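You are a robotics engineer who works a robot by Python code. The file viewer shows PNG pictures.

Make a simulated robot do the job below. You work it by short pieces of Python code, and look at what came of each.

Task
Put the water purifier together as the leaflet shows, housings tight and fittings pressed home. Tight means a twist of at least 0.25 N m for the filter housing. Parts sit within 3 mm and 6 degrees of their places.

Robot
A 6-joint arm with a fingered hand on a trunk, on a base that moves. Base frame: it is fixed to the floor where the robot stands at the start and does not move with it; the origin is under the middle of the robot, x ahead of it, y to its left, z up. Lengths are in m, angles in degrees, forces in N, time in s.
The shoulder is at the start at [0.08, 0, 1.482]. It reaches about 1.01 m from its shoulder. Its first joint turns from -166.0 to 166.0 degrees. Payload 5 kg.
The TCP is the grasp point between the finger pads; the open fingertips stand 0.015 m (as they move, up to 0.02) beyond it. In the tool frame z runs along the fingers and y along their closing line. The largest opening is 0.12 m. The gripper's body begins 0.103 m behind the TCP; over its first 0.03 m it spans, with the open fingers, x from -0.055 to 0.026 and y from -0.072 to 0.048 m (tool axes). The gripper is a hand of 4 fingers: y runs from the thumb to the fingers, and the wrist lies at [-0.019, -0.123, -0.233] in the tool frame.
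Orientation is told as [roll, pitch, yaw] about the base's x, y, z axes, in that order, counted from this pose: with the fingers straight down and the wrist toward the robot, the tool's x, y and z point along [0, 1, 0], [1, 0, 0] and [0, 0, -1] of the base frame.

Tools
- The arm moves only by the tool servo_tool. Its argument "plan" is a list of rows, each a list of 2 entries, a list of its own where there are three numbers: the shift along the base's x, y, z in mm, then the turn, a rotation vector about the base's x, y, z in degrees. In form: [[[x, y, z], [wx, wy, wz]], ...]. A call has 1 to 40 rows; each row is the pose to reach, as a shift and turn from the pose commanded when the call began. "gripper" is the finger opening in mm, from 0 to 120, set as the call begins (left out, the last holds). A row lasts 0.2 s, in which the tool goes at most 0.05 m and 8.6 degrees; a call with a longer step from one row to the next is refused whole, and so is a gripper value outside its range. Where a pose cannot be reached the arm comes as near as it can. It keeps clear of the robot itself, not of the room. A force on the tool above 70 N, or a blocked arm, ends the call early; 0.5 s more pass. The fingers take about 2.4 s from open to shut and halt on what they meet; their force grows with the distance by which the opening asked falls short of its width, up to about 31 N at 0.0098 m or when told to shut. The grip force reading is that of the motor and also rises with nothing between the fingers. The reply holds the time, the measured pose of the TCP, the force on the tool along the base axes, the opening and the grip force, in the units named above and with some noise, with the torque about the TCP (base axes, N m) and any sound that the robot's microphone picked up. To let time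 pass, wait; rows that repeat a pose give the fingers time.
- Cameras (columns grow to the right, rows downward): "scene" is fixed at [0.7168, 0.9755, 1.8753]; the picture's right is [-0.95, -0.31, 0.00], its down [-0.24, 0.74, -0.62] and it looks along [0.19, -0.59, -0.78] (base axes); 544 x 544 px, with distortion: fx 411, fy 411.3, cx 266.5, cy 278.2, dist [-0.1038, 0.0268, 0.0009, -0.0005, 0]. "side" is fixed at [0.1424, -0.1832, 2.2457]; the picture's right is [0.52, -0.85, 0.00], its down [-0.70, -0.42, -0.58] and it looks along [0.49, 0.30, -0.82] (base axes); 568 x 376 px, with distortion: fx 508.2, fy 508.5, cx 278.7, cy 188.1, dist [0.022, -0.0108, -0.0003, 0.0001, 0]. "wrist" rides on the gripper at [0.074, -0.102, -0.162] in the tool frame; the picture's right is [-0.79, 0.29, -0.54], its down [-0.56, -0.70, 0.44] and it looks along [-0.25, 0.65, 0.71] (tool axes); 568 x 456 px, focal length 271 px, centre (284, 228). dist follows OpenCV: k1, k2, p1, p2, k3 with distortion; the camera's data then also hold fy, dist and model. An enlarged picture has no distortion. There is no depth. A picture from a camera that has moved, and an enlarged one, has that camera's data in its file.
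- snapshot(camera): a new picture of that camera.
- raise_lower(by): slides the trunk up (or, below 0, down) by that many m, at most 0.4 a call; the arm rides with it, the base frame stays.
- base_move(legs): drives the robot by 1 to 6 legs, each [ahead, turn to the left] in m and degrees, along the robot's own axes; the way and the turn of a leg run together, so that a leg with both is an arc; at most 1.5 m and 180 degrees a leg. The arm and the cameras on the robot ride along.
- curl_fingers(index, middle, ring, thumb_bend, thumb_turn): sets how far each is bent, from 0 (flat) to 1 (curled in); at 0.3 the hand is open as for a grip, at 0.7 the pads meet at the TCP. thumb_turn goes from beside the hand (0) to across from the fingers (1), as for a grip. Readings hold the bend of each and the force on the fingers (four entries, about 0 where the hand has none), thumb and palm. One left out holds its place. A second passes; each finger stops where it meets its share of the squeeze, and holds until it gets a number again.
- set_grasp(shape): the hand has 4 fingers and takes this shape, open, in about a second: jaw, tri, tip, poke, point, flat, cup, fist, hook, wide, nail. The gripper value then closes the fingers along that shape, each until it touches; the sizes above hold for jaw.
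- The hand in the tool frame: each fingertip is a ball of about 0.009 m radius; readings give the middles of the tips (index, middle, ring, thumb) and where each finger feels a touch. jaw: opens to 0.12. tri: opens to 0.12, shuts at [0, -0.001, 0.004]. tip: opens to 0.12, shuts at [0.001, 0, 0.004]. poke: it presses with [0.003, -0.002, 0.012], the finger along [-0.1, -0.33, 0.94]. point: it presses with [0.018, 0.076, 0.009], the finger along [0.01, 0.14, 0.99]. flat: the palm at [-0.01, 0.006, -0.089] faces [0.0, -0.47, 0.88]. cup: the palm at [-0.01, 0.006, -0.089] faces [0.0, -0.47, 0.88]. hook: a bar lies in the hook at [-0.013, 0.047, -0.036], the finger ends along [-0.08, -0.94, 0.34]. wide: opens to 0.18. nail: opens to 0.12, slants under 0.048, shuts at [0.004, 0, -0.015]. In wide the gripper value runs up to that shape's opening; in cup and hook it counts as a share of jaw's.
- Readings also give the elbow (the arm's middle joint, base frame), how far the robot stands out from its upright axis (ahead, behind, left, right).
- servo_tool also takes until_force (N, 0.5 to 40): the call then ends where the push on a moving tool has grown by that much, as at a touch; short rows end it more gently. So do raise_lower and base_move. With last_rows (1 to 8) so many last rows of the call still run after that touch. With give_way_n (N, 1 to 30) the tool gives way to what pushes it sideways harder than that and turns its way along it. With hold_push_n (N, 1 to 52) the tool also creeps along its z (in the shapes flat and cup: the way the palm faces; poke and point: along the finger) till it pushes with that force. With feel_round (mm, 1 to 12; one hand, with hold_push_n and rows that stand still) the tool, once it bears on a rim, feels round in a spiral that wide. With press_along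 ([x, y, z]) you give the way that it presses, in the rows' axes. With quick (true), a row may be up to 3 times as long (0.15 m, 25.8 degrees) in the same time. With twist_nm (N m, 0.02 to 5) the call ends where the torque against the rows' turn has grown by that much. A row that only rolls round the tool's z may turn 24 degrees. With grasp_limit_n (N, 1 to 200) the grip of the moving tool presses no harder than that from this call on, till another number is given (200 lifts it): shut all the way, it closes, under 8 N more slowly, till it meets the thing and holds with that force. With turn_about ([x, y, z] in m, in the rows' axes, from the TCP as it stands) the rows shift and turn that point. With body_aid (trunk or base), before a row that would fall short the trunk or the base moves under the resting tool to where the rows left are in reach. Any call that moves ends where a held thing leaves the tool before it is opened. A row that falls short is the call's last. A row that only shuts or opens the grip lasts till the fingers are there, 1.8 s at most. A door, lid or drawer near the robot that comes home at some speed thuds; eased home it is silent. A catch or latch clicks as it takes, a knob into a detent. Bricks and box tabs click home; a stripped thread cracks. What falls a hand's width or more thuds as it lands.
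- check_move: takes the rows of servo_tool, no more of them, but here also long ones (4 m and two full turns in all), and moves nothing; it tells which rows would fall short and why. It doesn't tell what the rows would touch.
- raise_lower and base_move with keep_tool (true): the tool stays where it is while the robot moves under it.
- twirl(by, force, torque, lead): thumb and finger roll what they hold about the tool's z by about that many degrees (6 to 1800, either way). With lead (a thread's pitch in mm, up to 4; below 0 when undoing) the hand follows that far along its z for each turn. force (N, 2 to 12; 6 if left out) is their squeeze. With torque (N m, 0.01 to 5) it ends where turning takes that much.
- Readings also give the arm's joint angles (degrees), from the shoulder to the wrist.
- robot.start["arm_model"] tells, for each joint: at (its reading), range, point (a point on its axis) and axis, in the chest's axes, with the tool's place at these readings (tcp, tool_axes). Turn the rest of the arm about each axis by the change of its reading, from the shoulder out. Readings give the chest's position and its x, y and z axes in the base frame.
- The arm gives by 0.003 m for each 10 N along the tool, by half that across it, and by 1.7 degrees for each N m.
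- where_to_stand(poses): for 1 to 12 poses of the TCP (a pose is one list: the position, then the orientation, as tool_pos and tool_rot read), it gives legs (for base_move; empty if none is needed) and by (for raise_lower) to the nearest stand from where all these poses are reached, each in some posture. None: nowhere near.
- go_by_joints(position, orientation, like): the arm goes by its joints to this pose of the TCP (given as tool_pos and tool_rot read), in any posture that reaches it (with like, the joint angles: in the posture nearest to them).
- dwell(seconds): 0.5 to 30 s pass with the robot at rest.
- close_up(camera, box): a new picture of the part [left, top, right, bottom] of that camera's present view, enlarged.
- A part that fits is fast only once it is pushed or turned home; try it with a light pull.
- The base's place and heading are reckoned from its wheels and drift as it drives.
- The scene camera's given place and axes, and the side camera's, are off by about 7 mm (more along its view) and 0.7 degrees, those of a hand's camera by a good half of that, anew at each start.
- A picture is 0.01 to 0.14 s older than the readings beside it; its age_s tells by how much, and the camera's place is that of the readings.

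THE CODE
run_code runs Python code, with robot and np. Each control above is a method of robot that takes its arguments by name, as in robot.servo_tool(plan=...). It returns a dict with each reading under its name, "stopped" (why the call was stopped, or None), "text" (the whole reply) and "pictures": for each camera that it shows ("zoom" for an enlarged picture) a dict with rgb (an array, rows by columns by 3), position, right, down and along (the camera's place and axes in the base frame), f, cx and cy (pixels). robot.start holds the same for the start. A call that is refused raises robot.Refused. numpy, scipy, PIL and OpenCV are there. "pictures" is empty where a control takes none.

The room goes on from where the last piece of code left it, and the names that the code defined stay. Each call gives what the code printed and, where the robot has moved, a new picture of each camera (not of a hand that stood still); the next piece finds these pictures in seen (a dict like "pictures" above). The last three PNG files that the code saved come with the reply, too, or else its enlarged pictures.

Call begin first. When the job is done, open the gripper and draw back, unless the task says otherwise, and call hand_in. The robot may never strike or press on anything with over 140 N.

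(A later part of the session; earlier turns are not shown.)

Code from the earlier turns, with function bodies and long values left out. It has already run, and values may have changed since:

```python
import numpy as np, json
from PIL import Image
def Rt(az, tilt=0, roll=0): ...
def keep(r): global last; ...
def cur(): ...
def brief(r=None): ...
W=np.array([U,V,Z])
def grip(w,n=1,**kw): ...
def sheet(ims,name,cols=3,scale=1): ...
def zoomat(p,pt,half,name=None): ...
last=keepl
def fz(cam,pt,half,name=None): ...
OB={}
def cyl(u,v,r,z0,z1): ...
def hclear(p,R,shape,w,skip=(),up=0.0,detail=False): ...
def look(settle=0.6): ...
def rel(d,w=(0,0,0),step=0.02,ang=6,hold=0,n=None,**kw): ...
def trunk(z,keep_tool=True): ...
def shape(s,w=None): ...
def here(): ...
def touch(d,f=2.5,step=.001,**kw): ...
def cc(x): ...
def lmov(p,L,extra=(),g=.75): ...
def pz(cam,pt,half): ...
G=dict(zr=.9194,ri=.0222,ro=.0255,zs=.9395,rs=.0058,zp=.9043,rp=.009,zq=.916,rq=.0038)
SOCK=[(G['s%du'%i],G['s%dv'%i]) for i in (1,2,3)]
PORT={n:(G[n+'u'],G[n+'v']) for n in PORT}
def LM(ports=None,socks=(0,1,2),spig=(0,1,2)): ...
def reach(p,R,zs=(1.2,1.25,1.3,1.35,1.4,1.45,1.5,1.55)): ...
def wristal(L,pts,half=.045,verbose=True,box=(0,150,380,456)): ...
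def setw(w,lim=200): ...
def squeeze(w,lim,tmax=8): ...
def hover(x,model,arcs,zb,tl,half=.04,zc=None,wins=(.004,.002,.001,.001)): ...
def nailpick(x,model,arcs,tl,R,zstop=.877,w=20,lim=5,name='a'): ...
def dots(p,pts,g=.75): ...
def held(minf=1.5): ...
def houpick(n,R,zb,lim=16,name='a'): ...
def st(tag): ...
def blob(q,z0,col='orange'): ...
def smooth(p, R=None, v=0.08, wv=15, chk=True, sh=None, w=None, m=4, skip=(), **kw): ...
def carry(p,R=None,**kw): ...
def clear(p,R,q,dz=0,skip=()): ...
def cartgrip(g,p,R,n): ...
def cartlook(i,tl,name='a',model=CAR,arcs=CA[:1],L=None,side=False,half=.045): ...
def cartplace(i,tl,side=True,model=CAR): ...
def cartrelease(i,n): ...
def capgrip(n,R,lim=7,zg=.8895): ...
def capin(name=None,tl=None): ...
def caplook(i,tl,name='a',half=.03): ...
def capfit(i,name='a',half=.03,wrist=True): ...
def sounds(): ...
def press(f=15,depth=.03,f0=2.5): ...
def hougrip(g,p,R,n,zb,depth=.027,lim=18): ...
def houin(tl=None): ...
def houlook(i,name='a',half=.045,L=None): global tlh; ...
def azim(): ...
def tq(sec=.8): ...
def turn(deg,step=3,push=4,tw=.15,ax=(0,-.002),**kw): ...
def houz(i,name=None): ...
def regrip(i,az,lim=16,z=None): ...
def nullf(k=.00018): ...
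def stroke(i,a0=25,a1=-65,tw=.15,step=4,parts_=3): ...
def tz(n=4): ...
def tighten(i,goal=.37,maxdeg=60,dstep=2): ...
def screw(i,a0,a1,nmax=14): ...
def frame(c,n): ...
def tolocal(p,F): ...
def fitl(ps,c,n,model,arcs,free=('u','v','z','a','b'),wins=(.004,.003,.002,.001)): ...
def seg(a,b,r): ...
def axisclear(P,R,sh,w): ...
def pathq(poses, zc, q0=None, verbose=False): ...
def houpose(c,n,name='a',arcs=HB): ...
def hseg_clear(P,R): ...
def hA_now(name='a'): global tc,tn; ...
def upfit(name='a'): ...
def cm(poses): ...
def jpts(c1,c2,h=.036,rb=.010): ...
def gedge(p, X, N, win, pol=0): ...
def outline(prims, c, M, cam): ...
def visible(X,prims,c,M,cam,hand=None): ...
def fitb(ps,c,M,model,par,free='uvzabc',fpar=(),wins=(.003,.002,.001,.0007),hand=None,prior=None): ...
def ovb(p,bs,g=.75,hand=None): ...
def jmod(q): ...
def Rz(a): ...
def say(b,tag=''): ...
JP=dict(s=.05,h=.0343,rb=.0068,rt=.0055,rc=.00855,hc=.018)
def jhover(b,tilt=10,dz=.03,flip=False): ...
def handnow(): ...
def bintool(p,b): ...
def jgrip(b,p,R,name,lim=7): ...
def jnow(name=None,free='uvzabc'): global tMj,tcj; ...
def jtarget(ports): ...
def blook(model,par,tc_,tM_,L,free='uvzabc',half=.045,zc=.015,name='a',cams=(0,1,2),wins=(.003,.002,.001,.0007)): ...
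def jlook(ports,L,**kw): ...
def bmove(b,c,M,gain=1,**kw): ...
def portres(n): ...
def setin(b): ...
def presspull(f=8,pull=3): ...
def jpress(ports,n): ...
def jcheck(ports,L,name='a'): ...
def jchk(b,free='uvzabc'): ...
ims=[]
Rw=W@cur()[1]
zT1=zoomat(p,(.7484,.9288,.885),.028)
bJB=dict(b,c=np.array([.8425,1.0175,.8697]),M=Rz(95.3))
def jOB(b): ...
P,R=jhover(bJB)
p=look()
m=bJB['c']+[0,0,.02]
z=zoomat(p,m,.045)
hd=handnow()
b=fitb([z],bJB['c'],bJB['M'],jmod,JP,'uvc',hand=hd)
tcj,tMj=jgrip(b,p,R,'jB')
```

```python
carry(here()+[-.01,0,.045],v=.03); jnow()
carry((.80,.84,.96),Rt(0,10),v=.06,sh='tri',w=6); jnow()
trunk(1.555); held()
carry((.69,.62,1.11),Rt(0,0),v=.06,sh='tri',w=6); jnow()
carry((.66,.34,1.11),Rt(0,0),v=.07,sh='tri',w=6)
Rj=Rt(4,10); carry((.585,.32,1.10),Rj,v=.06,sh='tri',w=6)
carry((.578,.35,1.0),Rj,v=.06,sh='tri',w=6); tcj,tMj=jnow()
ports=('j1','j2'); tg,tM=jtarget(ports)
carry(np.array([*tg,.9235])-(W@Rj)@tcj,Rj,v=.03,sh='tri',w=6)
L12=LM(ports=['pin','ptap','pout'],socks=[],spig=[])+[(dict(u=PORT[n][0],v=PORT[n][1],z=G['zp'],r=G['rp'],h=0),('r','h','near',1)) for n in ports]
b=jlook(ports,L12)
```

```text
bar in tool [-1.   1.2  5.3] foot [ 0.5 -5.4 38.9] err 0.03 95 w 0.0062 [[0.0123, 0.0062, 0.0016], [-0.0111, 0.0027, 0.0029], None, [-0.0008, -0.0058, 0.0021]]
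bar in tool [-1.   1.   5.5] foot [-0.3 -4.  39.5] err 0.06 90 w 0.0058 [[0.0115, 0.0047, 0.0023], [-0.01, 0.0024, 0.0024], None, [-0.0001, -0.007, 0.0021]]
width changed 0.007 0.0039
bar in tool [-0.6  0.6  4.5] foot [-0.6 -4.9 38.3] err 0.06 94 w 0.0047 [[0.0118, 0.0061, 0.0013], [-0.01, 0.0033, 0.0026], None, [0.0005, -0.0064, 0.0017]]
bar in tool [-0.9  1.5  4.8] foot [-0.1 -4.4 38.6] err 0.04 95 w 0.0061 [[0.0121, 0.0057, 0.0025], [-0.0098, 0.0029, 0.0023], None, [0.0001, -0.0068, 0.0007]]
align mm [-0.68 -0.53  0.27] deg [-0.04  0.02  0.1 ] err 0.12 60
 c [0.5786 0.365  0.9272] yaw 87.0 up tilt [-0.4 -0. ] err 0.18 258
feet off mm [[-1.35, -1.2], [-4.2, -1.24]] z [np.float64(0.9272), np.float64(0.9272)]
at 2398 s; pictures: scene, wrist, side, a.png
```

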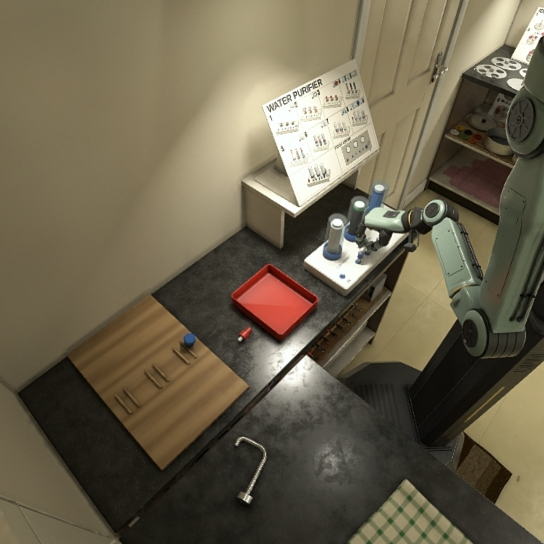

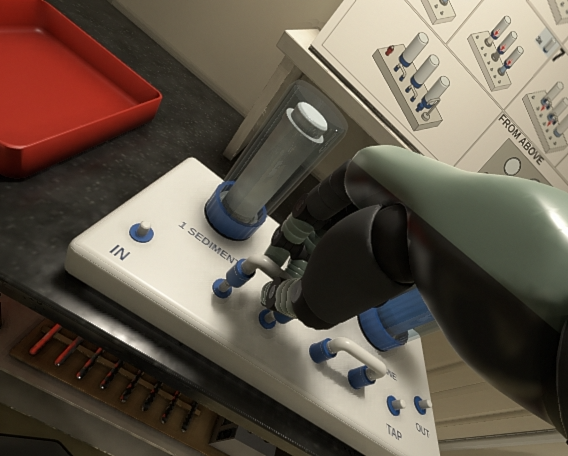

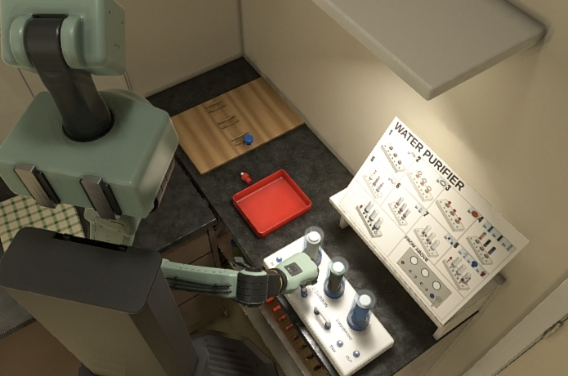

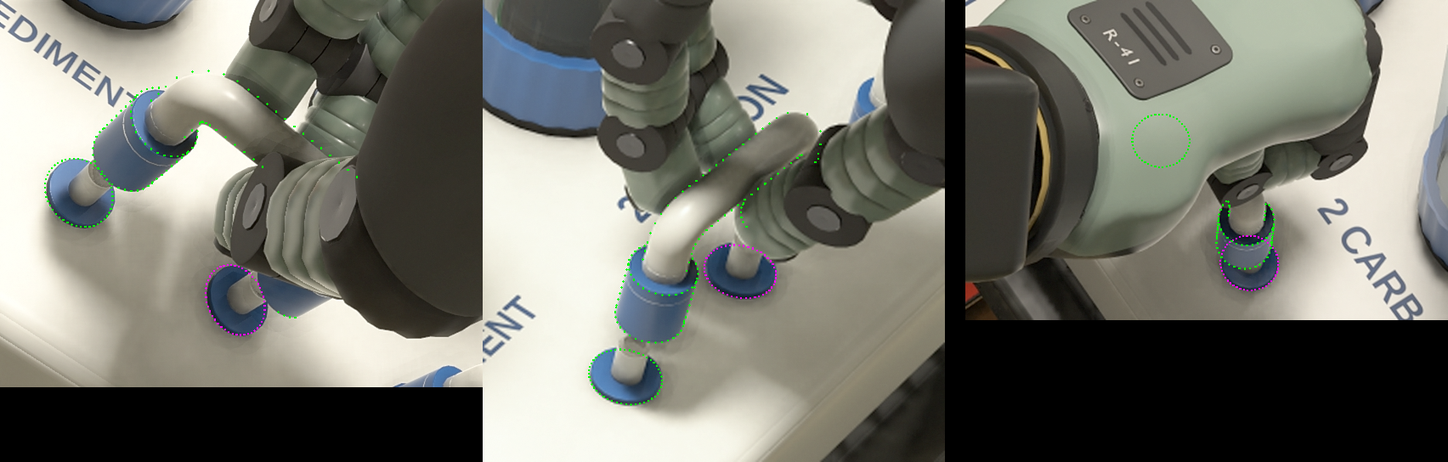

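```python
WBOX=(100,180,450,450)
def blook(model,par,tc_,tM_,L,free='uvzabc',half=.045,zc=.015,name='a',cams=(0,1,2),wins=(.003,.002,.001,.0007)):
    c0=here()+(W@cur()[1])@tc_; m=c0+[0,0,zc]; hd=handnow()
    P,(z,),full,p=wristal(L,[m],half=half,box=WBOX); ps=[z,pz('scene',m,half*1.1),pz('side',m,half*1.1)]
    Rw=W@p['R']; b=fitb([ps[k] for k in cams],P+Rw@tc_,Rw@tM_,model,par,free,hand=hd,wins=wins); b['P']=P; b['Rw']=Rw; b['ps']=ps; b['hd']=hd
    ims=[]
    for q in ps:
        q2=dict(q); q2['rgb']=lmov(q,L,[]); ims.append(ovb(q2,[b],1,hand=hd))
    sheet(ims,name,3,.85); return b
tcj,tMj=setin(b); b=jlook(ports,L12); tcj,tMj=setin(b)
bmove(b,(*tg,.9205),tM); held()
b=jlook(ports,L12)
b2=fitb(b['ps'][1:],b['c'],b['M'],jmod,JP,hand=b['hd'],wins=(.002,.001,.0007)); say(b2,'fixed only'); print(tg)
```

```text
align mm [-0.55 -0.49 -0.66] deg [-0.05  1.18  0.11] err 0.15 126
 c [0.5786 0.3652 0.9276] yaw 87.1 up tilt [-0.4 -0.4] err 0.12 263
feet off mm [[-1.37, -0.98], [-4.19, -1.01]] z [np.float64(0.9277), np.float64(0.9274)]
move [ 3.   1.3 -7.1] [-0.4  0.3  3.2]
align mm [-2.18 -0.6  -1.81] deg [-0.03  1.16  0.03] err 0.16 123
 c [0.5811 0.3661 0.9203] yaw 90.2 up tilt [ 1.  -0.4] err 0.11 263
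feet off mm [[-0.18, -0.01], [-0.3, -0.11]] z [np.float64(0.9205), np.float64(0.9201)]
fixed only c [0.5811 0.3664 0.9202] yaw 90.4 up tilt [ 1.  -0.8] err 0.11 174
[0.5814 0.3662]
at 2400 s; pictures: scene, wrist, side, a.png
```

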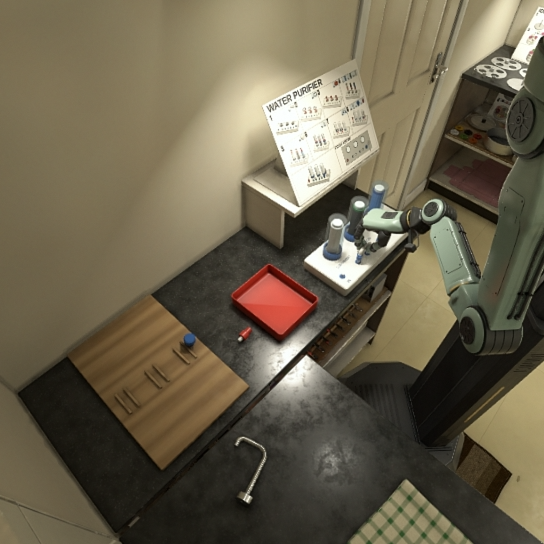

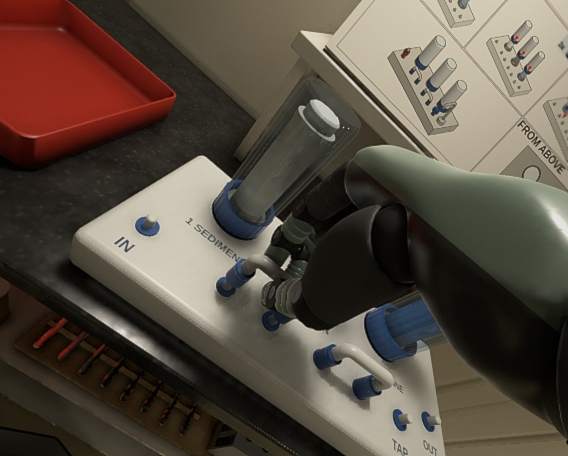

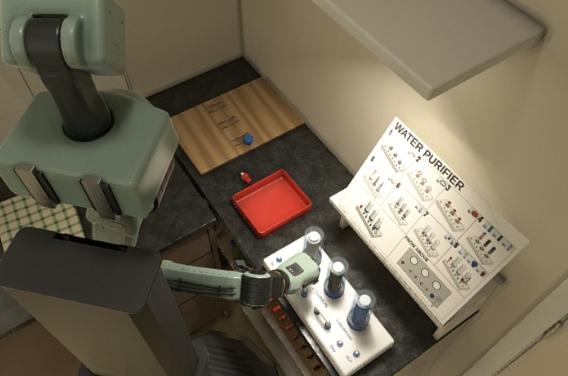

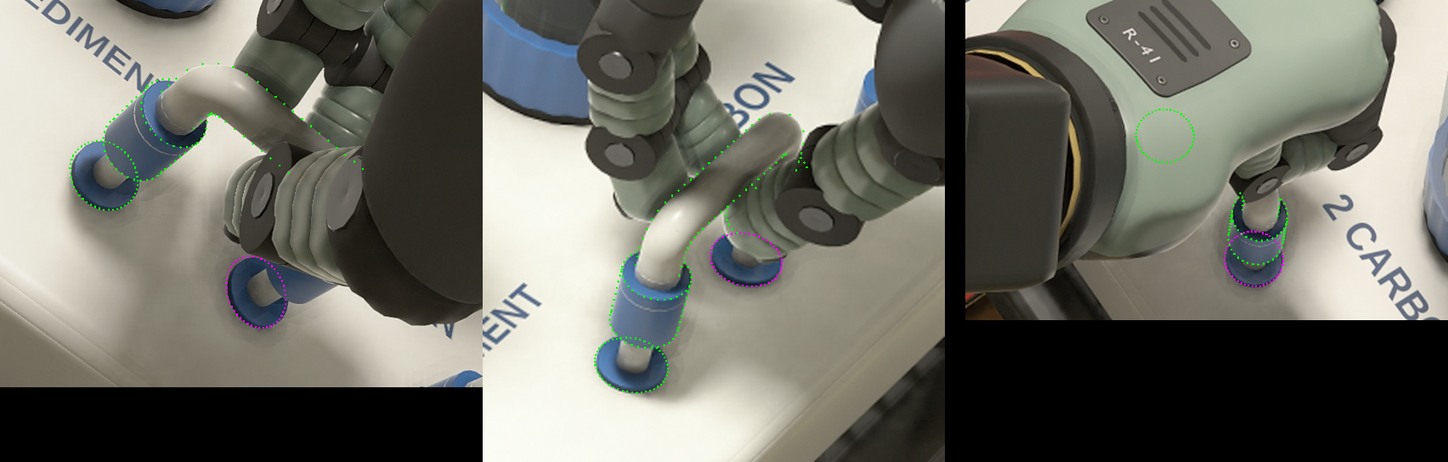

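```python
tcj,tMj=setin(b); z0=here()[2]
touch([.0001,0,-.0195],f=3,step=.0006); s=sounds(); print(last['stopped']); keep(robot.dwell(seconds=.5)); brief(); print(s,last['mean force'],'down',z0-here()[2],last['touch'])
b=jlook(ports,L12)
if s:
    z0=here()[2]; touch([0,0,.004],f=3+max(0,last['force'][2] if 'force' in last else 0),step=.0004); st=last['stopped']; keep(robot.dwell(seconds=.5)); print('pull',bool(st),last['mean force'],round(here()[2]-z0,4))
```

```text
None
t 2407.3 uvz [0.5814 0.3675 0.9372] rot [-0.5, -9.8, -18.3] F [0.0, -0.8, -0.2] T [0.04, 0.01, -0.06] w 0.0034 g 6.9 ff [1.7, 1.1, 0.1, 0.1, 2.6, 0.0] stop None
[] [0.02, 0.06, 0.0] down 0.019499999999999962 [[0.0112, 0.0074, -0.0052], [-0.0083, 0.0023, -0.0026], None, [-0.0013, -0.0035, -0.0059]]
align mm [-0.82 -0.54  0.42] deg [-0.01  0.02  0.01] err 0.12 104
 c [0.5806 0.366  0.9036] yaw 90.4 up tilt [ 4.3 -0. ] err 0.23 213
feet off mm [[-0.84, -0.19], [-0.75, -0.28]] z [np.float64(0.9036), np.float64(0.9035)]
at 2408 s; pictures: scene, wrist, side, a.png
```

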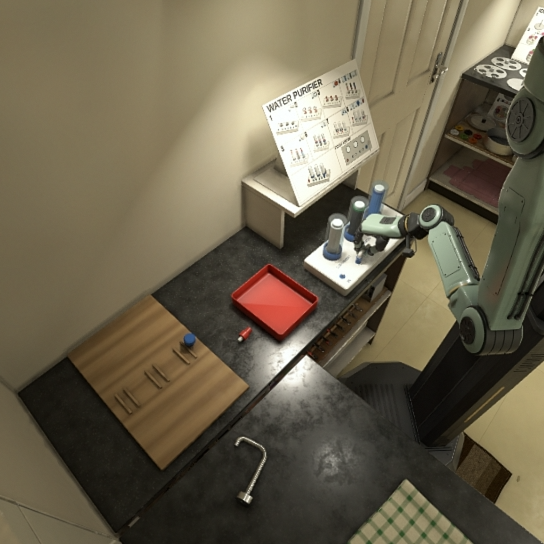

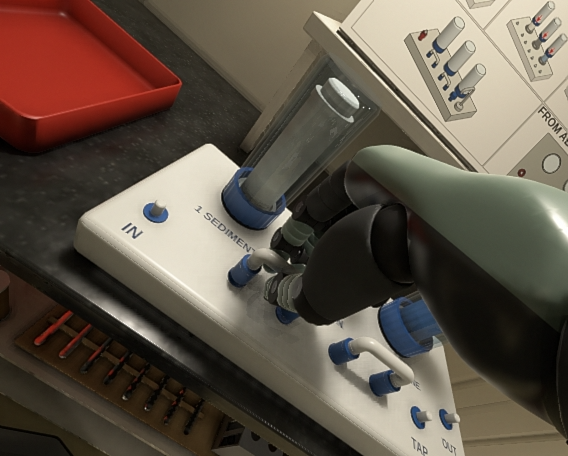

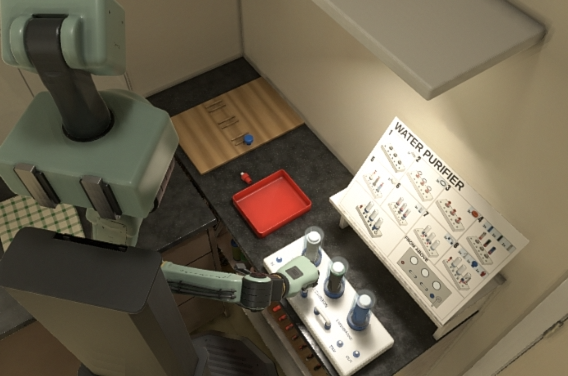

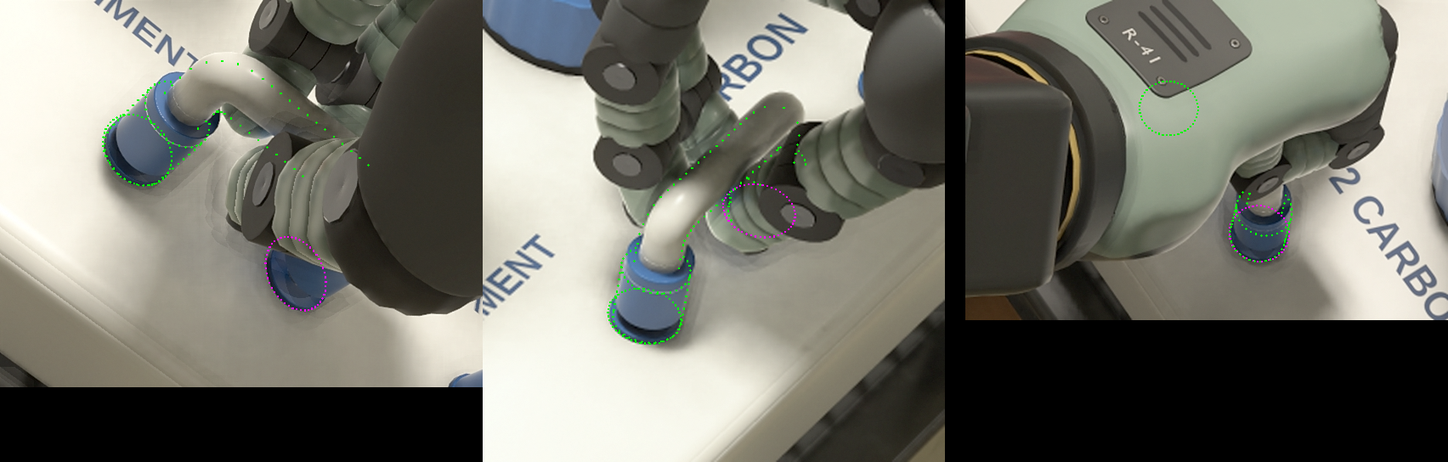

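```python
def jpress(ports,n,az=0):
    tg,tM=jtarget(ports)
    grip(14,3,grasp_limit_n=200); setw(24); rel([0,0,.045],step=.007,until_force=3); assert not last['stopped']
    OB[n]=[cyl(*PORT[k],.0086,.903,.922) for k in ports]+[seg((*PORT[k],.92),(*PORT[k],.935),.0055) for k in ports]+[seg((*PORT[ports[0]],.938),(*PORT[ports[1]],.938),.0055)]
    grip(0,3,grasp_limit_n=20); keep(robot.dwell(seconds=1)); print(last['fingertips'])
    ft=np.array(last['fingertips']); y0=((ft[0,1]+ft[1,1])/2+ft[3,1])/2
    R=Rt(az,8); P=np.array([*tg,.9385+.030])-(W@R)@np.array([0,y0,.0045])
    smooth(P,R,v=.04); m=(*tg,.92); im0=pz('scene',m,.05)['rgb']
    r=touch([0,0,-.02],f=2.5,step=.001); s=sounds(); keep(robot.dwell(seconds=.5)); z0=here()[2]; print('touch',z0,s,sounds())
    r=touch([0,0,-.014],f=18,step=.0006); s=sounds(); keep(robot.dwell(seconds=.5)); print('pressed',here()[2],s,sounds(),last['mean force'])
    im1=pz('scene',m,.05)['rgb']; sheet([im0,im1],'b',2,.8)
    rel([0,0,.03],step=.008)
jpress(ports,'J12')
smooth((.578,.32,1.02),Rt(0,10),sh='tri',w=0); jcheck(ports,LM(ports=['pin','ptap','pout'],socks=[],spig=[]))
```

```text
[[0.0107, 0.0038, 0.0037], [-0.011, 0.0044, 0.0042], [-0.033, -0.0051, -0.0771], [-0.0004, -0.0047, 0.0024]]
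touch 0.9603 ['heard: snap'] []
pressed 0.9591 [] [] [0.85, -0.45, 2.42]
align mm [-0.87 -0.32 -0.45] deg [-0.04  0.04  0.12] err 0.16 103
 c [0.5811 0.3662 0.9031] yaw 90.7 up tilt [ 2.3 -0.8] err 0.19 301
feet [[-0.4, 0.1, -0.5], [-0.1, -0.0, -1.2]]
at 2432 s; pictures: scene, wrist, side, b.png, a.png
```

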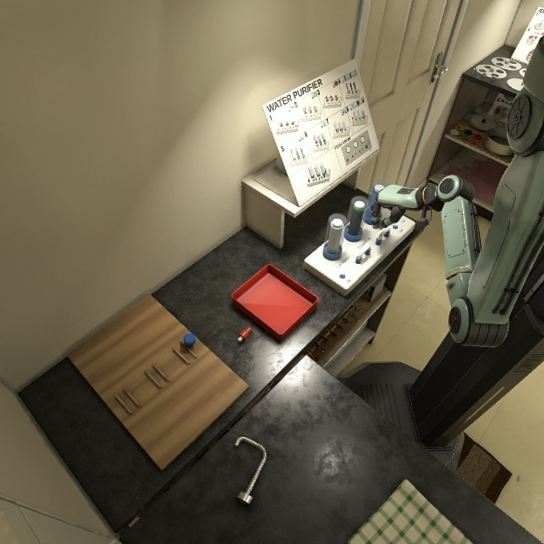

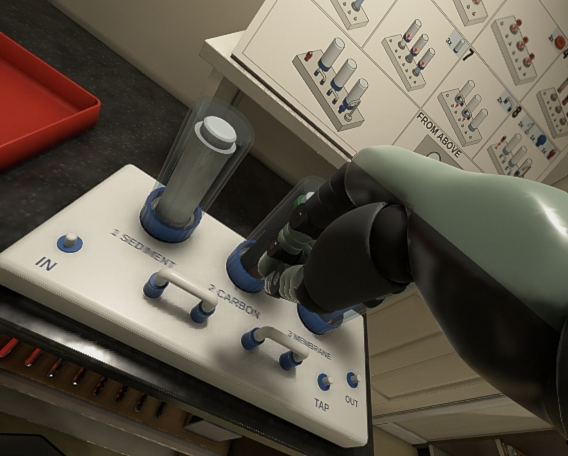

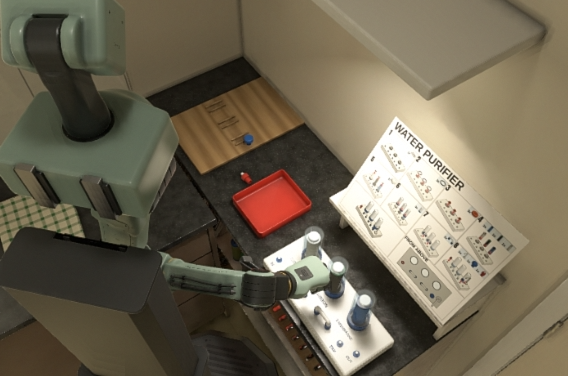

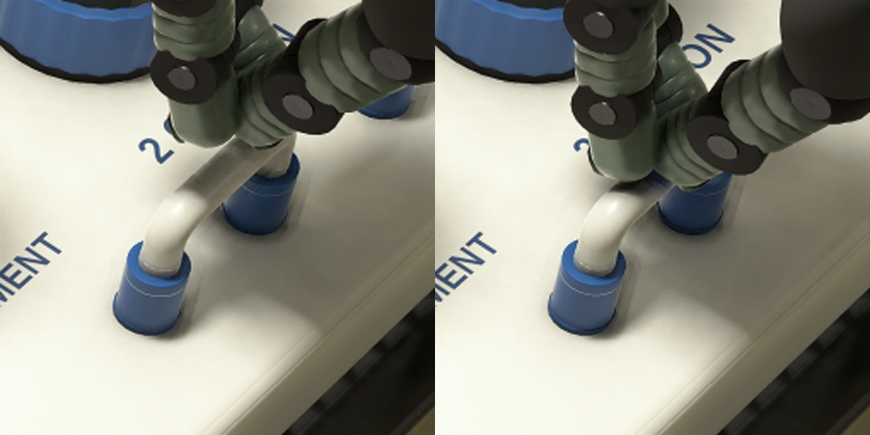

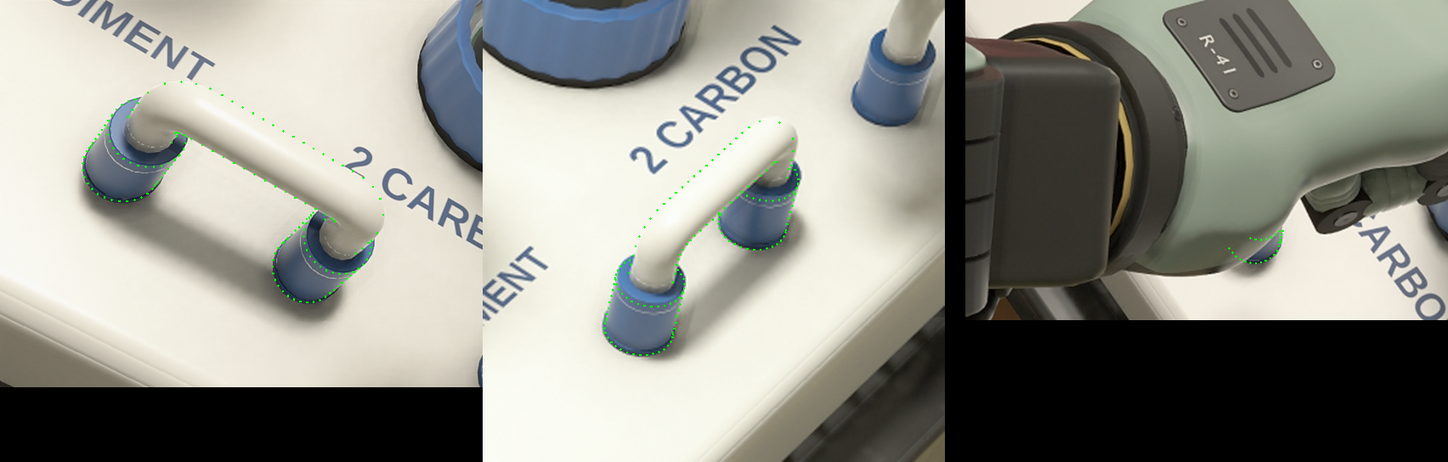

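```python
def tmod(q): return [((0,0,0),(0,0,q['h1']),q['rs'],(1,0,6)),((0,0,q['h1']),(0,0,q['h2']),q['rk'],(1,1,6)),((0,0,q['h2']),(0,0,q['h3']),q['rt'],(0,1,1))]
TP=dict(h1=.015,h2=.027,h3=.030,rs=.008,rk=.0162,rt=.013)
m=(.7484,.9288,.885); sT=fz('scene',m,.028); dT=fz('side',m,.028)
b=fitb([dT],(.7484,.9288,.8697),np.eye(3),tmod,TP,'uv',fpar=tuple(TP),wins=(.003,.002,.001,.0007)); say(b); print(b['par'])
b1=fitb([zT1],b['c'],np.eye(3),tmod,b['par'],'uvz'); say(b1); b2=fitb([sT],b['c'],np.eye(3),tmod,b['par'],'uv'); say(b2)
sheet([ovb(dT,[b]),ovb(zT1,[b1]),ovb(sT,[b2])],'a',3,.85)
for az in (-70,-50,-30,0):
    R=Rt(az); P=np.array([*PORT['ptap'],.931]); print('tap',az,hclear(P,R,'tri',40,up=.05,detail=True,skip=('ptap',)),cm([((.56,.20,1.0),R),(P,R)]))
for az in (-90,-60,-30,0,30,60,90):
    R=Rt(az); P=np.array([*PORT['pin'],.936]); print('in',az,hclear(P,R,'tri',34,up=.05,detail=True,skip=('pin',))[:1],cm([((.58,.34,1.1),Rt(0)),((.66,.40,1.12),Rt(az/2)),((.66,.47,1.10),R),(P+[0,0,.06],R),(P,R)])[:110])
```

```text
c [0.7487 0.9288 0.8697] yaw 0.0 up tilt [0. 0.] err 0.13 113
{'h1': np.float64(0.01792432830403682), 'h2': np.float64(0.029793666611368133), 'h3': np.float64(0.029797247460046895), 'rs': np.float64(0.008437361880138688), 'rk': np.float64(0.01600121185917145), 'rt': np.float64(0.015957425718604517)}
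 c [0.7518 0.9282 0.8719] yaw 0.0 up tilt [0. 0.] err 0.14 108
 c [0.7485 0.929  0.8697] yaw 0.0 up tilt [0. 0.] err 0.18 104
tap -70 [('J34', 7.2), ('pout', 9.8), ('pur', 12.9)] every row is in reach
tap -50 [('pout', 6.1), ('pur', 12.9), ('J34', 18.7)] every row is in reach
tap -30 [('pout', 8.5), ('blue', 12.1), ('pur', 12.9)] every row is in reach
tap 0 [('blue', -2.6), ('pur', 12.9), ('s3', 18.7)] every row is in reach
in -90 [('pur', 17.5)] would fall short: row 3, 4, 5 (row 3: joint 5 at its end (1 is at the shoulder); short by 0.04 m and 25.0 degr
in -60 [('white', 12.0)] would fall short: row 4, 5 (row 4: the arm would meet the robot's body; short by 0.014 m and 0.0 degrees; the 
in -30 [('white', -0.7)] would fall short: row 4, 5 (row 4: the arm would meet the robot's body; short by 0.071 m and 0.0 degrees; no c
in 0 [('white', 4.5)] would fall short: row 4, 5 (row 4: the arm would meet the robot's body; short by 0.06 m and 0.0 degrees; no cl
in 30 [('white', -3.7)] every row is in reach
in 60 [('white', 3.6)] every row is in reach
in 90 [('white', 6.3)] would fall short: row 3, 4 (row 3: joint 5 at its end (1 is at the shoulder); short by 0.065 m and 41.0 degree
at 2433 s; pictures: scene, wrist, side, a.png
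```

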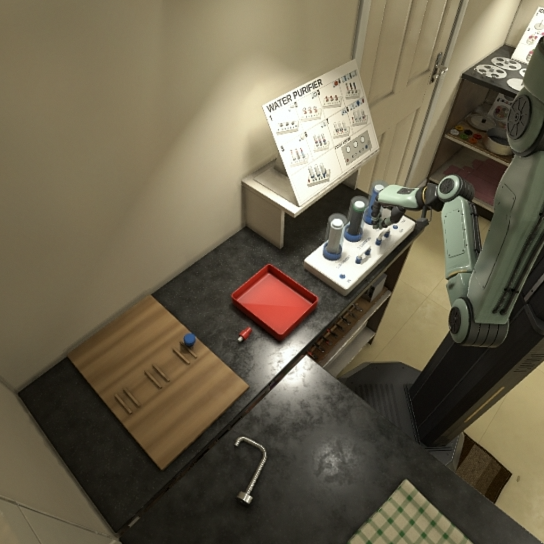

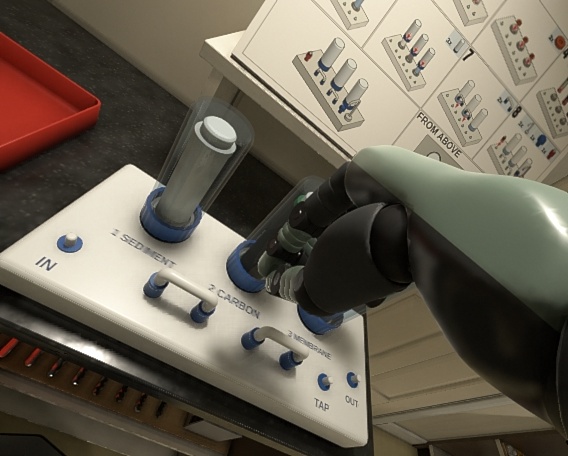

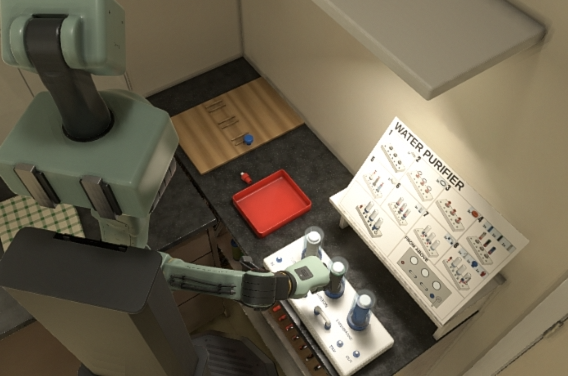

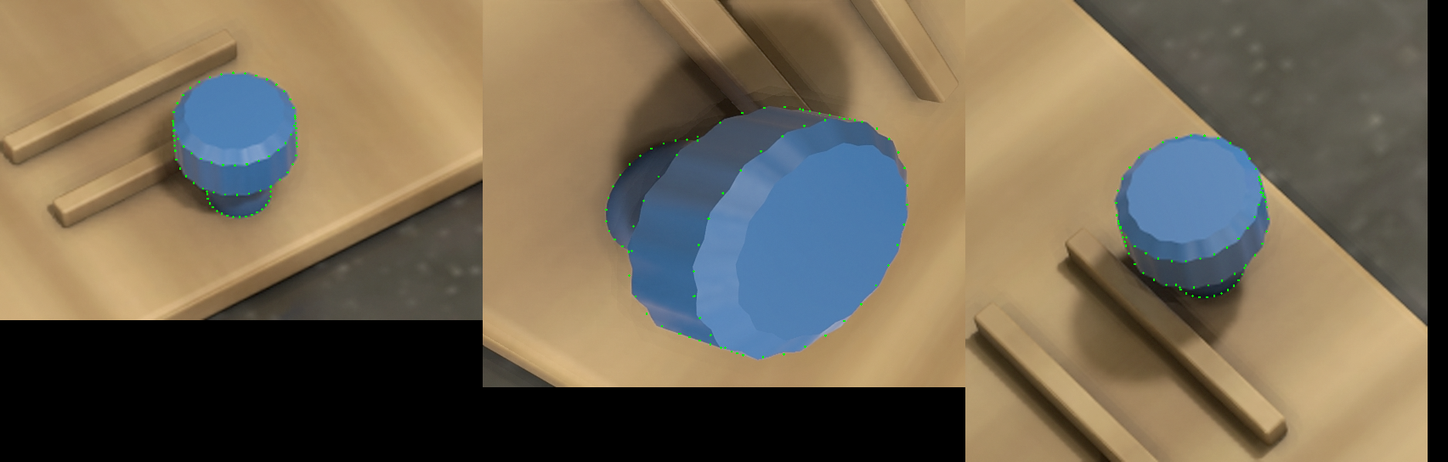

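```python
TP=dict(h1=.0179,h2=.0298,h3=.0325,rs=.0084,rk=.016,rt=.013)
smooth((.585,.32,1.10),Rt(0,10),sh='tri',w=0); smooth((.66,.34,1.11),Rt(0),sh='tri',w=0); smooth((.69,.62,1.11),Rt(10),v=.15,sh='tri',w=0); setw(40)
R=Rt(30); smooth((.745,.90,1.0),R,v=.15,sh='tri',w=40); trunk(1.42)
cT=np.array([.7486,.9289,.8697]); smooth(cT+[0,0,.065],R,sh='tri',w=40)
def rchk(model,par,c,M=np.eye(3),free='uv',half=.03,zc=.018,wins=(.003,.0015,.001,.0007)):
    p=look(); hd=handnow(); z=zoomat(p,np.array(c)+np.array(M)@[0,0,zc],half); b=fitb([z],c,M,model,par,free,hand=hd,wins=wins); say(b); ims.append(ovb(z,[b],hand=hd)); t=bintool(p,b); print('   foot in tool',(t[0]*1000).round(1)); return b,t,p
ims=[]; b,t,p=rchk(tmod,TP,cT)
d=b['c']+[0,0,.0245+.0015]-(W@p['R'])@np.array([0,-.0005,.0045])-p['P']; print(d*1000); assert np.linalg.norm(d[:2])<.005
rel([d[0],d[1],0],n=1); r=rel([0,0,d[2]],step=.005,until_force=2.5); brief(); assert not r['stopped']
b,t,p=rchk(tmod,TP,b['c'])
squeeze(0,3); squeeze(0,9); print(last['touch'])
b,t,p=rchk(tmod,TP,b['c'])
rel([0,0,.006],step=.002); keep(robot.dwell(seconds=2)); brief(); held(); del OB['tap']
Rw=W@cur()[1]; b,t,p=rchk(tmod,TP,here()+Rw@t[0],Rw@t[1],'uvab'); tct,tMt=t
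sheet(ims,'a',4,.65)
```

```text
c [0.7497 0.929  0.8697] yaw 0.0 up tilt [0. 0.] err 0.17 74
   foot in tool [-1.1 -1.6 64.7]
[ -0.2348  -1.64   -34.2228]
t 2455.7 uvz [0.7498 0.9274 0.9006] rot [-0.2, 0.1, 4.3] F [-0.1, -0.4, 0.3] T [0.02, 0.02, 0.01] w 0.0383 g 0.0 ff [0.0, 0.0, 0.0, 0.0, 0.0, 0.0] stop None
 c [0.75   0.9276 0.8697] yaw 0.0 up tilt [0. 0.] err 0.22 94
   foot in tool [-0.1  0.5 32.1]
t 2458.4 uvz [0.7498 0.9274 0.9008] rot [-0.2, 0.0, 4.3] F [0.1, 0.0, -0.3] T [0.01, 0.01, 0.02] w 0.0253 g 3.2 ff [1.2, 2.3, 0.0, 0.0, 3.6, 0.1] stop None
[[12.4, 20.9, 5.0], [0.3, -22.8, 3.4]]
t 2460.1 uvz [0.7498 0.9274 0.9008] rot [-0.2, 0.0, 4.3] F [0.6, 0.4, -0.3] T [0.02, -0.02, 0.0] w 0.0242 g 8.7 ff [3.2, 5.1, 0.0, 0.1, 8.7, 0.0] stop None
[[11.1, 21.1, 5.1], [1.0, -23.0, 2.6]]
[[0.0084, 0.0133, 0.005], [-0.0081, 0.0144, 0.0047], None, [0.0009, -0.0149, 0.0028]]
 c [0.7509 0.9281 0.8697] yaw 0.0 up tilt [0. 0.] err 0.21 71
   foot in tool [-0.1  1.5 32.2]
t 2463.7 uvz [0.7494 0.9282 0.9054] rot [-0.2, 0.0, 4.3] F [0.1, -0.3, 0.7] T [0.0, -0.04, -0.03] w 0.0231 g 9.2 ff [4.2, 5.1, 0.0, 0.0, 8.9, 0.0] stop None
 c [0.7499 0.9295 0.8732] yaw -0.0 up tilt [1.7 0.1] err 0.19 79
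   foot in tool [ 0.   1.5 32.3]
at 2464 s; pictures: scene, wrist, side, a.png
```

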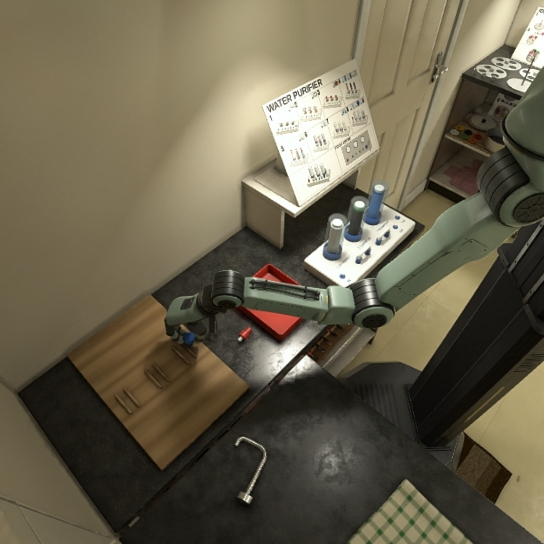

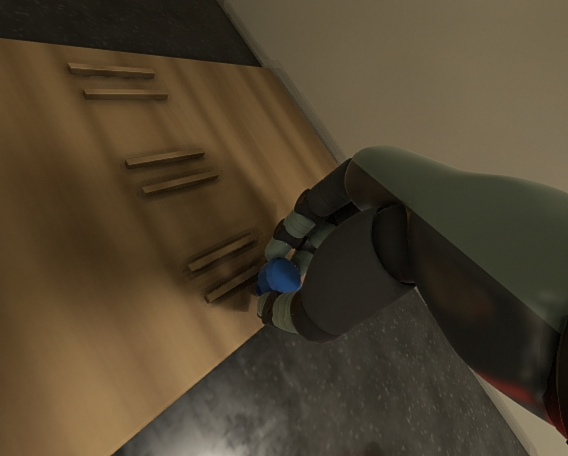

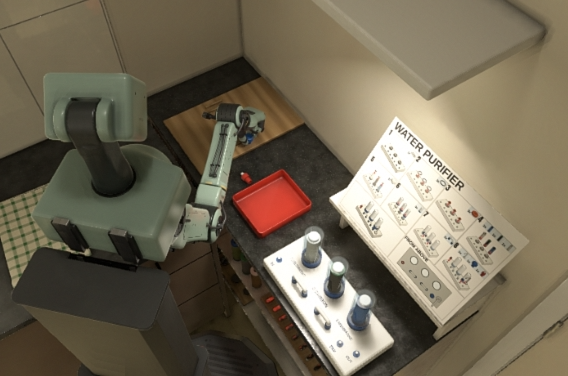

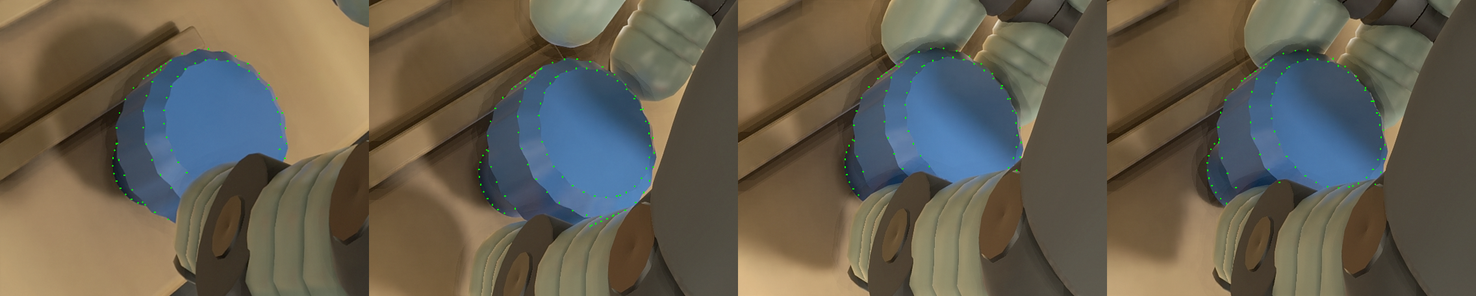

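```python
ims=[]
def rnow(model,par,tc_,tM_,free='uvab'):
    Rw=W@cur()[1]; b,t,p=rchk(model,par,here()+Rw@tc_,Rw@tM_,free); return t
carry(here()+[0,0,.05],v=.04); rnow(tmod,TP,tct,tMt)
carry((.73,.80,.97),Rt(15),v=.06,sh='tri',w=24); trunk(1.555); held()
carry((.69,.62,1.11),Rt(0,0),v=.06,sh='tri',w=24); rnow(tmod,TP,tct,tMt)
carry((.66,.30,1.11),Rt(-15),v=.07,sh='tri',w=24)
Rp=Rt(-35); carry((.575,.175,1.10),Rp,v=.06,sh='tri',w=24)
carry((.575,.175,1.0),Rp,v=.06,sh='tri',w=24); tct,tMt=rnow(tmod,TP,tct,tMt)
sheet(ims,'b',3,.6)
carry(np.array([*PORT['ptap'],.9225])-(W@Rp)@tct,Rp,v=.03,sh='tri',w=24)
def ring(n,r,z,part='near',pol=0): return (dict(u=PORT[n][0],v=PORT[n][1],z=z,r=r,h=0),('r','h',part,pol))
def hring(i,part='all'): return (dict(u=SOCK[i][0],v=SOCK[i][1],z=.907+.0219,r=.0295,h=0),('r','h',part,0))
LT=LM(ports=['pout'],socks=[],spig=[])+[ring('ptap',G['rp'],G['zp'],'near',1)]+[ring(k,G['rp'],G['zp']-.0003,'near',1) for k in ('j2','j3','j4')]+[hring(1,'near'),hring(2,'near')]
WBOX=(20,200,370,456)
def rlook(model,par,tc_,tM_,port,L,**kw):
    b=blook(model,par,tc_,tM_,L,free='uvzab',half=.032,**kw); say(b); print('foot off mm',((b['c'][:2]-PORT[port])*1000).round(2),'z',round(b['c'][2],4))
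    b2=fitb(b['ps'][1:],b['c'],b['M'],model,par,'uvzab',hand=b['hd'],wins=(.002,.001,.0007)); print('fixed only',((b2['c'][:2]-PORT[port])*1000).round(2),round(b2['c'][2],4),np.degrees(b2['M'][:2,2]).round(1))
    return b
b=rlook(tmod,TP,tct,tMt,'ptap',LT)
```

```text
c [0.7513 0.9289 0.9227] yaw -0.1 up tilt [ 0.5 -0.7] err 0.18 75
   foot in tool [-0.1  2.6 33.4]
 c [0.6922 0.6199 1.0777] yaw -30.2 up tilt [ 0.1 -1. ] err 0.18 71
   foot in tool [-0.1  3.1 33.9]
 c [0.5736 0.1781 0.9668] yaw -65.5 up tilt [ 1.4 -2.5] err 0.16 74
   foot in tool [ 1.8 -2.2 32. ]
align mm [-0.01 -0.76  0.37] deg [ 0.82 -0.    0.35] err 0.15 88
 c [0.5837 0.1735 0.9191] yaw -65.0 up tilt [ 2.2 -3.1] err 0.2 137
foot off mm [ 1.39 -2.84] z 0.9191
fixed only [-3.43 10.41] 0.9318 [ 2.4 -2.5]
at 2493 s; pictures: scene, wrist, side, b.png, a.png
```

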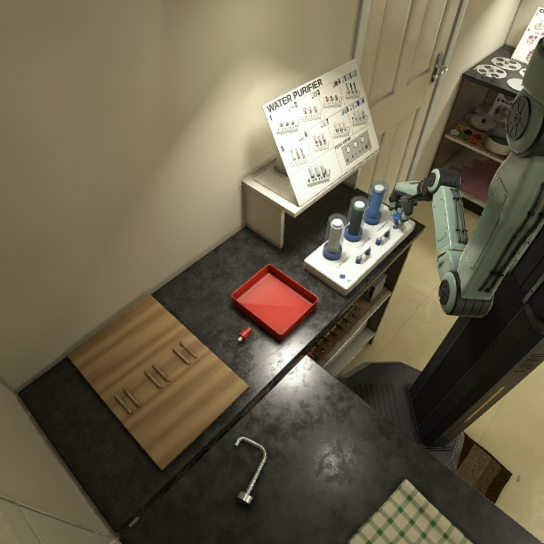

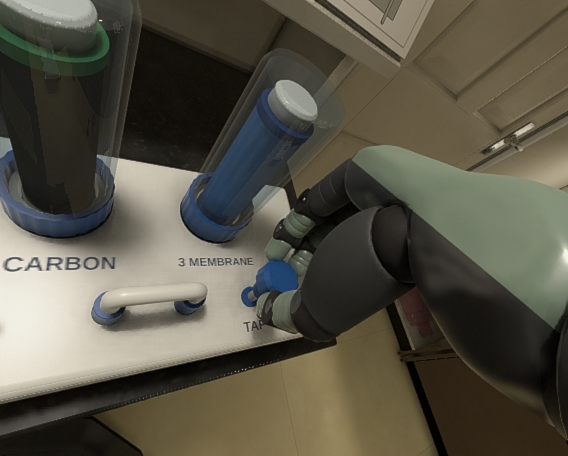

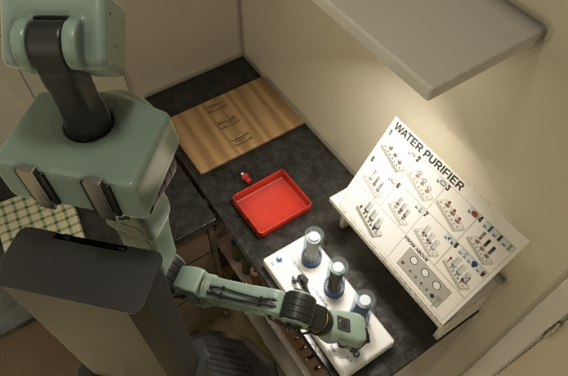

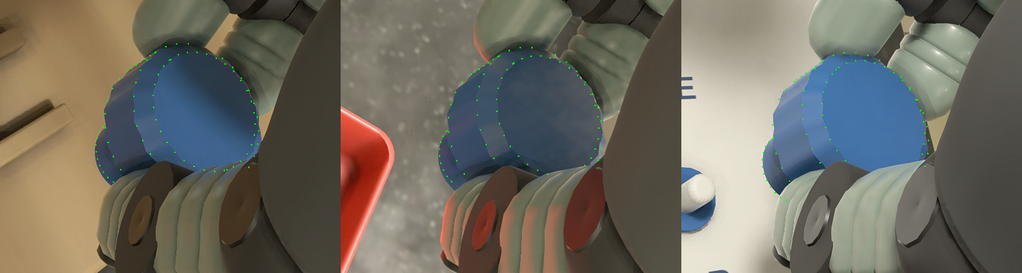

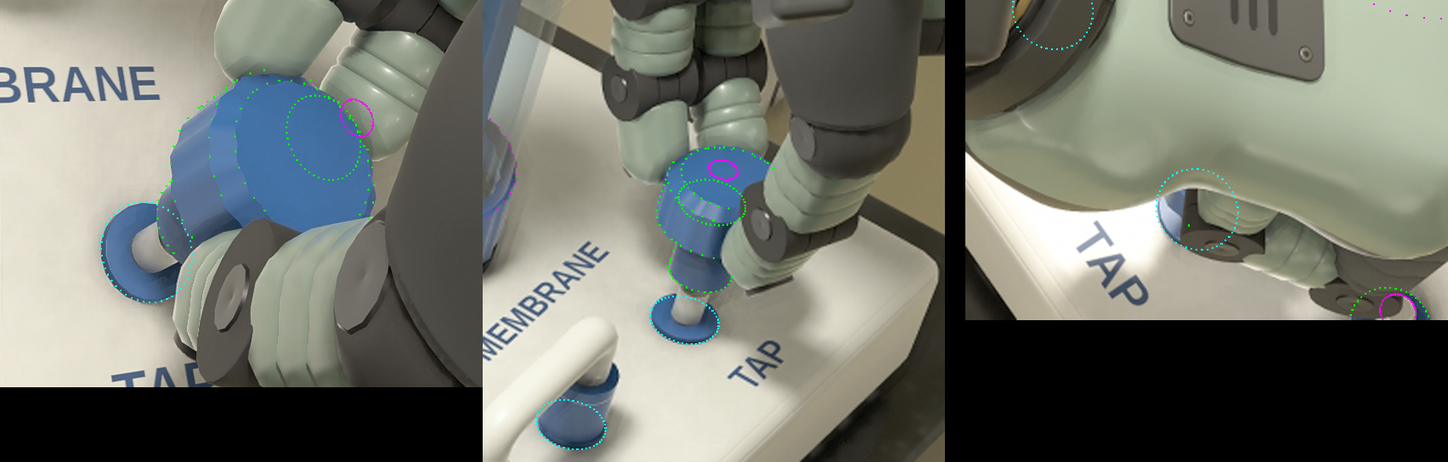

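```python
brief(); print(last['touch'],last['fingertips'])
Rp=Rt(-65); carry(np.array([*PORT['ptap'],.926])-(W@Rp)@tct,Rp,v=.03,wv=12,sh='tri',w=24)
WBOX=(0,120,370,456)
LT=[ring('ptap',G['rp'],G['zp'],'near',1)]+[ring(k,G['rp'],G['zp']-.0003,'near',1) for k in ('j3','j4')]+[hring(2,'near')]
b=rlook(tmod,TP,tct,tMt,'ptap',LT); brief()
```

```text
t 2492.8 uvz [0.583  0.1748 0.9553] rot [-0.2, 0.2, -60.5] F [-0.3, 0.5, 0.9] T [0.02, 0.01, 0.01] w 0.022 g 6.6 ff [2.8, 3.7, 0.0, 0.0, 5.9, 0.0] stop None
[[0.0074, 0.0143, 0.0049], [-0.0094, 0.0144, 0.0045], None, [0.0003, -0.015, 0.0036]] [[0.0106, 0.0198, 0.0045], [-0.0111, 0.0212, 0.0059], [-0.0336, -0.0053, -0.0777], [0.0003, -0.023, 0.0035]]
align mm [-0.27  0.25 -0.82] deg [-0.07  0.02 -0.03] err 0.07 52
 c [0.5832 0.1753 0.9239] yaw -95.0 up tilt [-1.3 -4.3] err 0.14 123
foot off mm [ 0.93 -1.01] z 0.9239
fixed only [0.31 0.34] 0.925 [-0.9 -4.2]
t 2496.7 uvz [0.5812 0.1729 0.9566] rot [-0.1, -0.2, -90.6] F [0.0, -0.1, -1.3] T [0.04, -0.04, -0.02] w 0.0241 g 6.8 ff [3.4, 3.0, 0.0, 0.1, 6.0, 0.0] stop None
at 2497 s; pictures: scene, wrist, side, a.png
```

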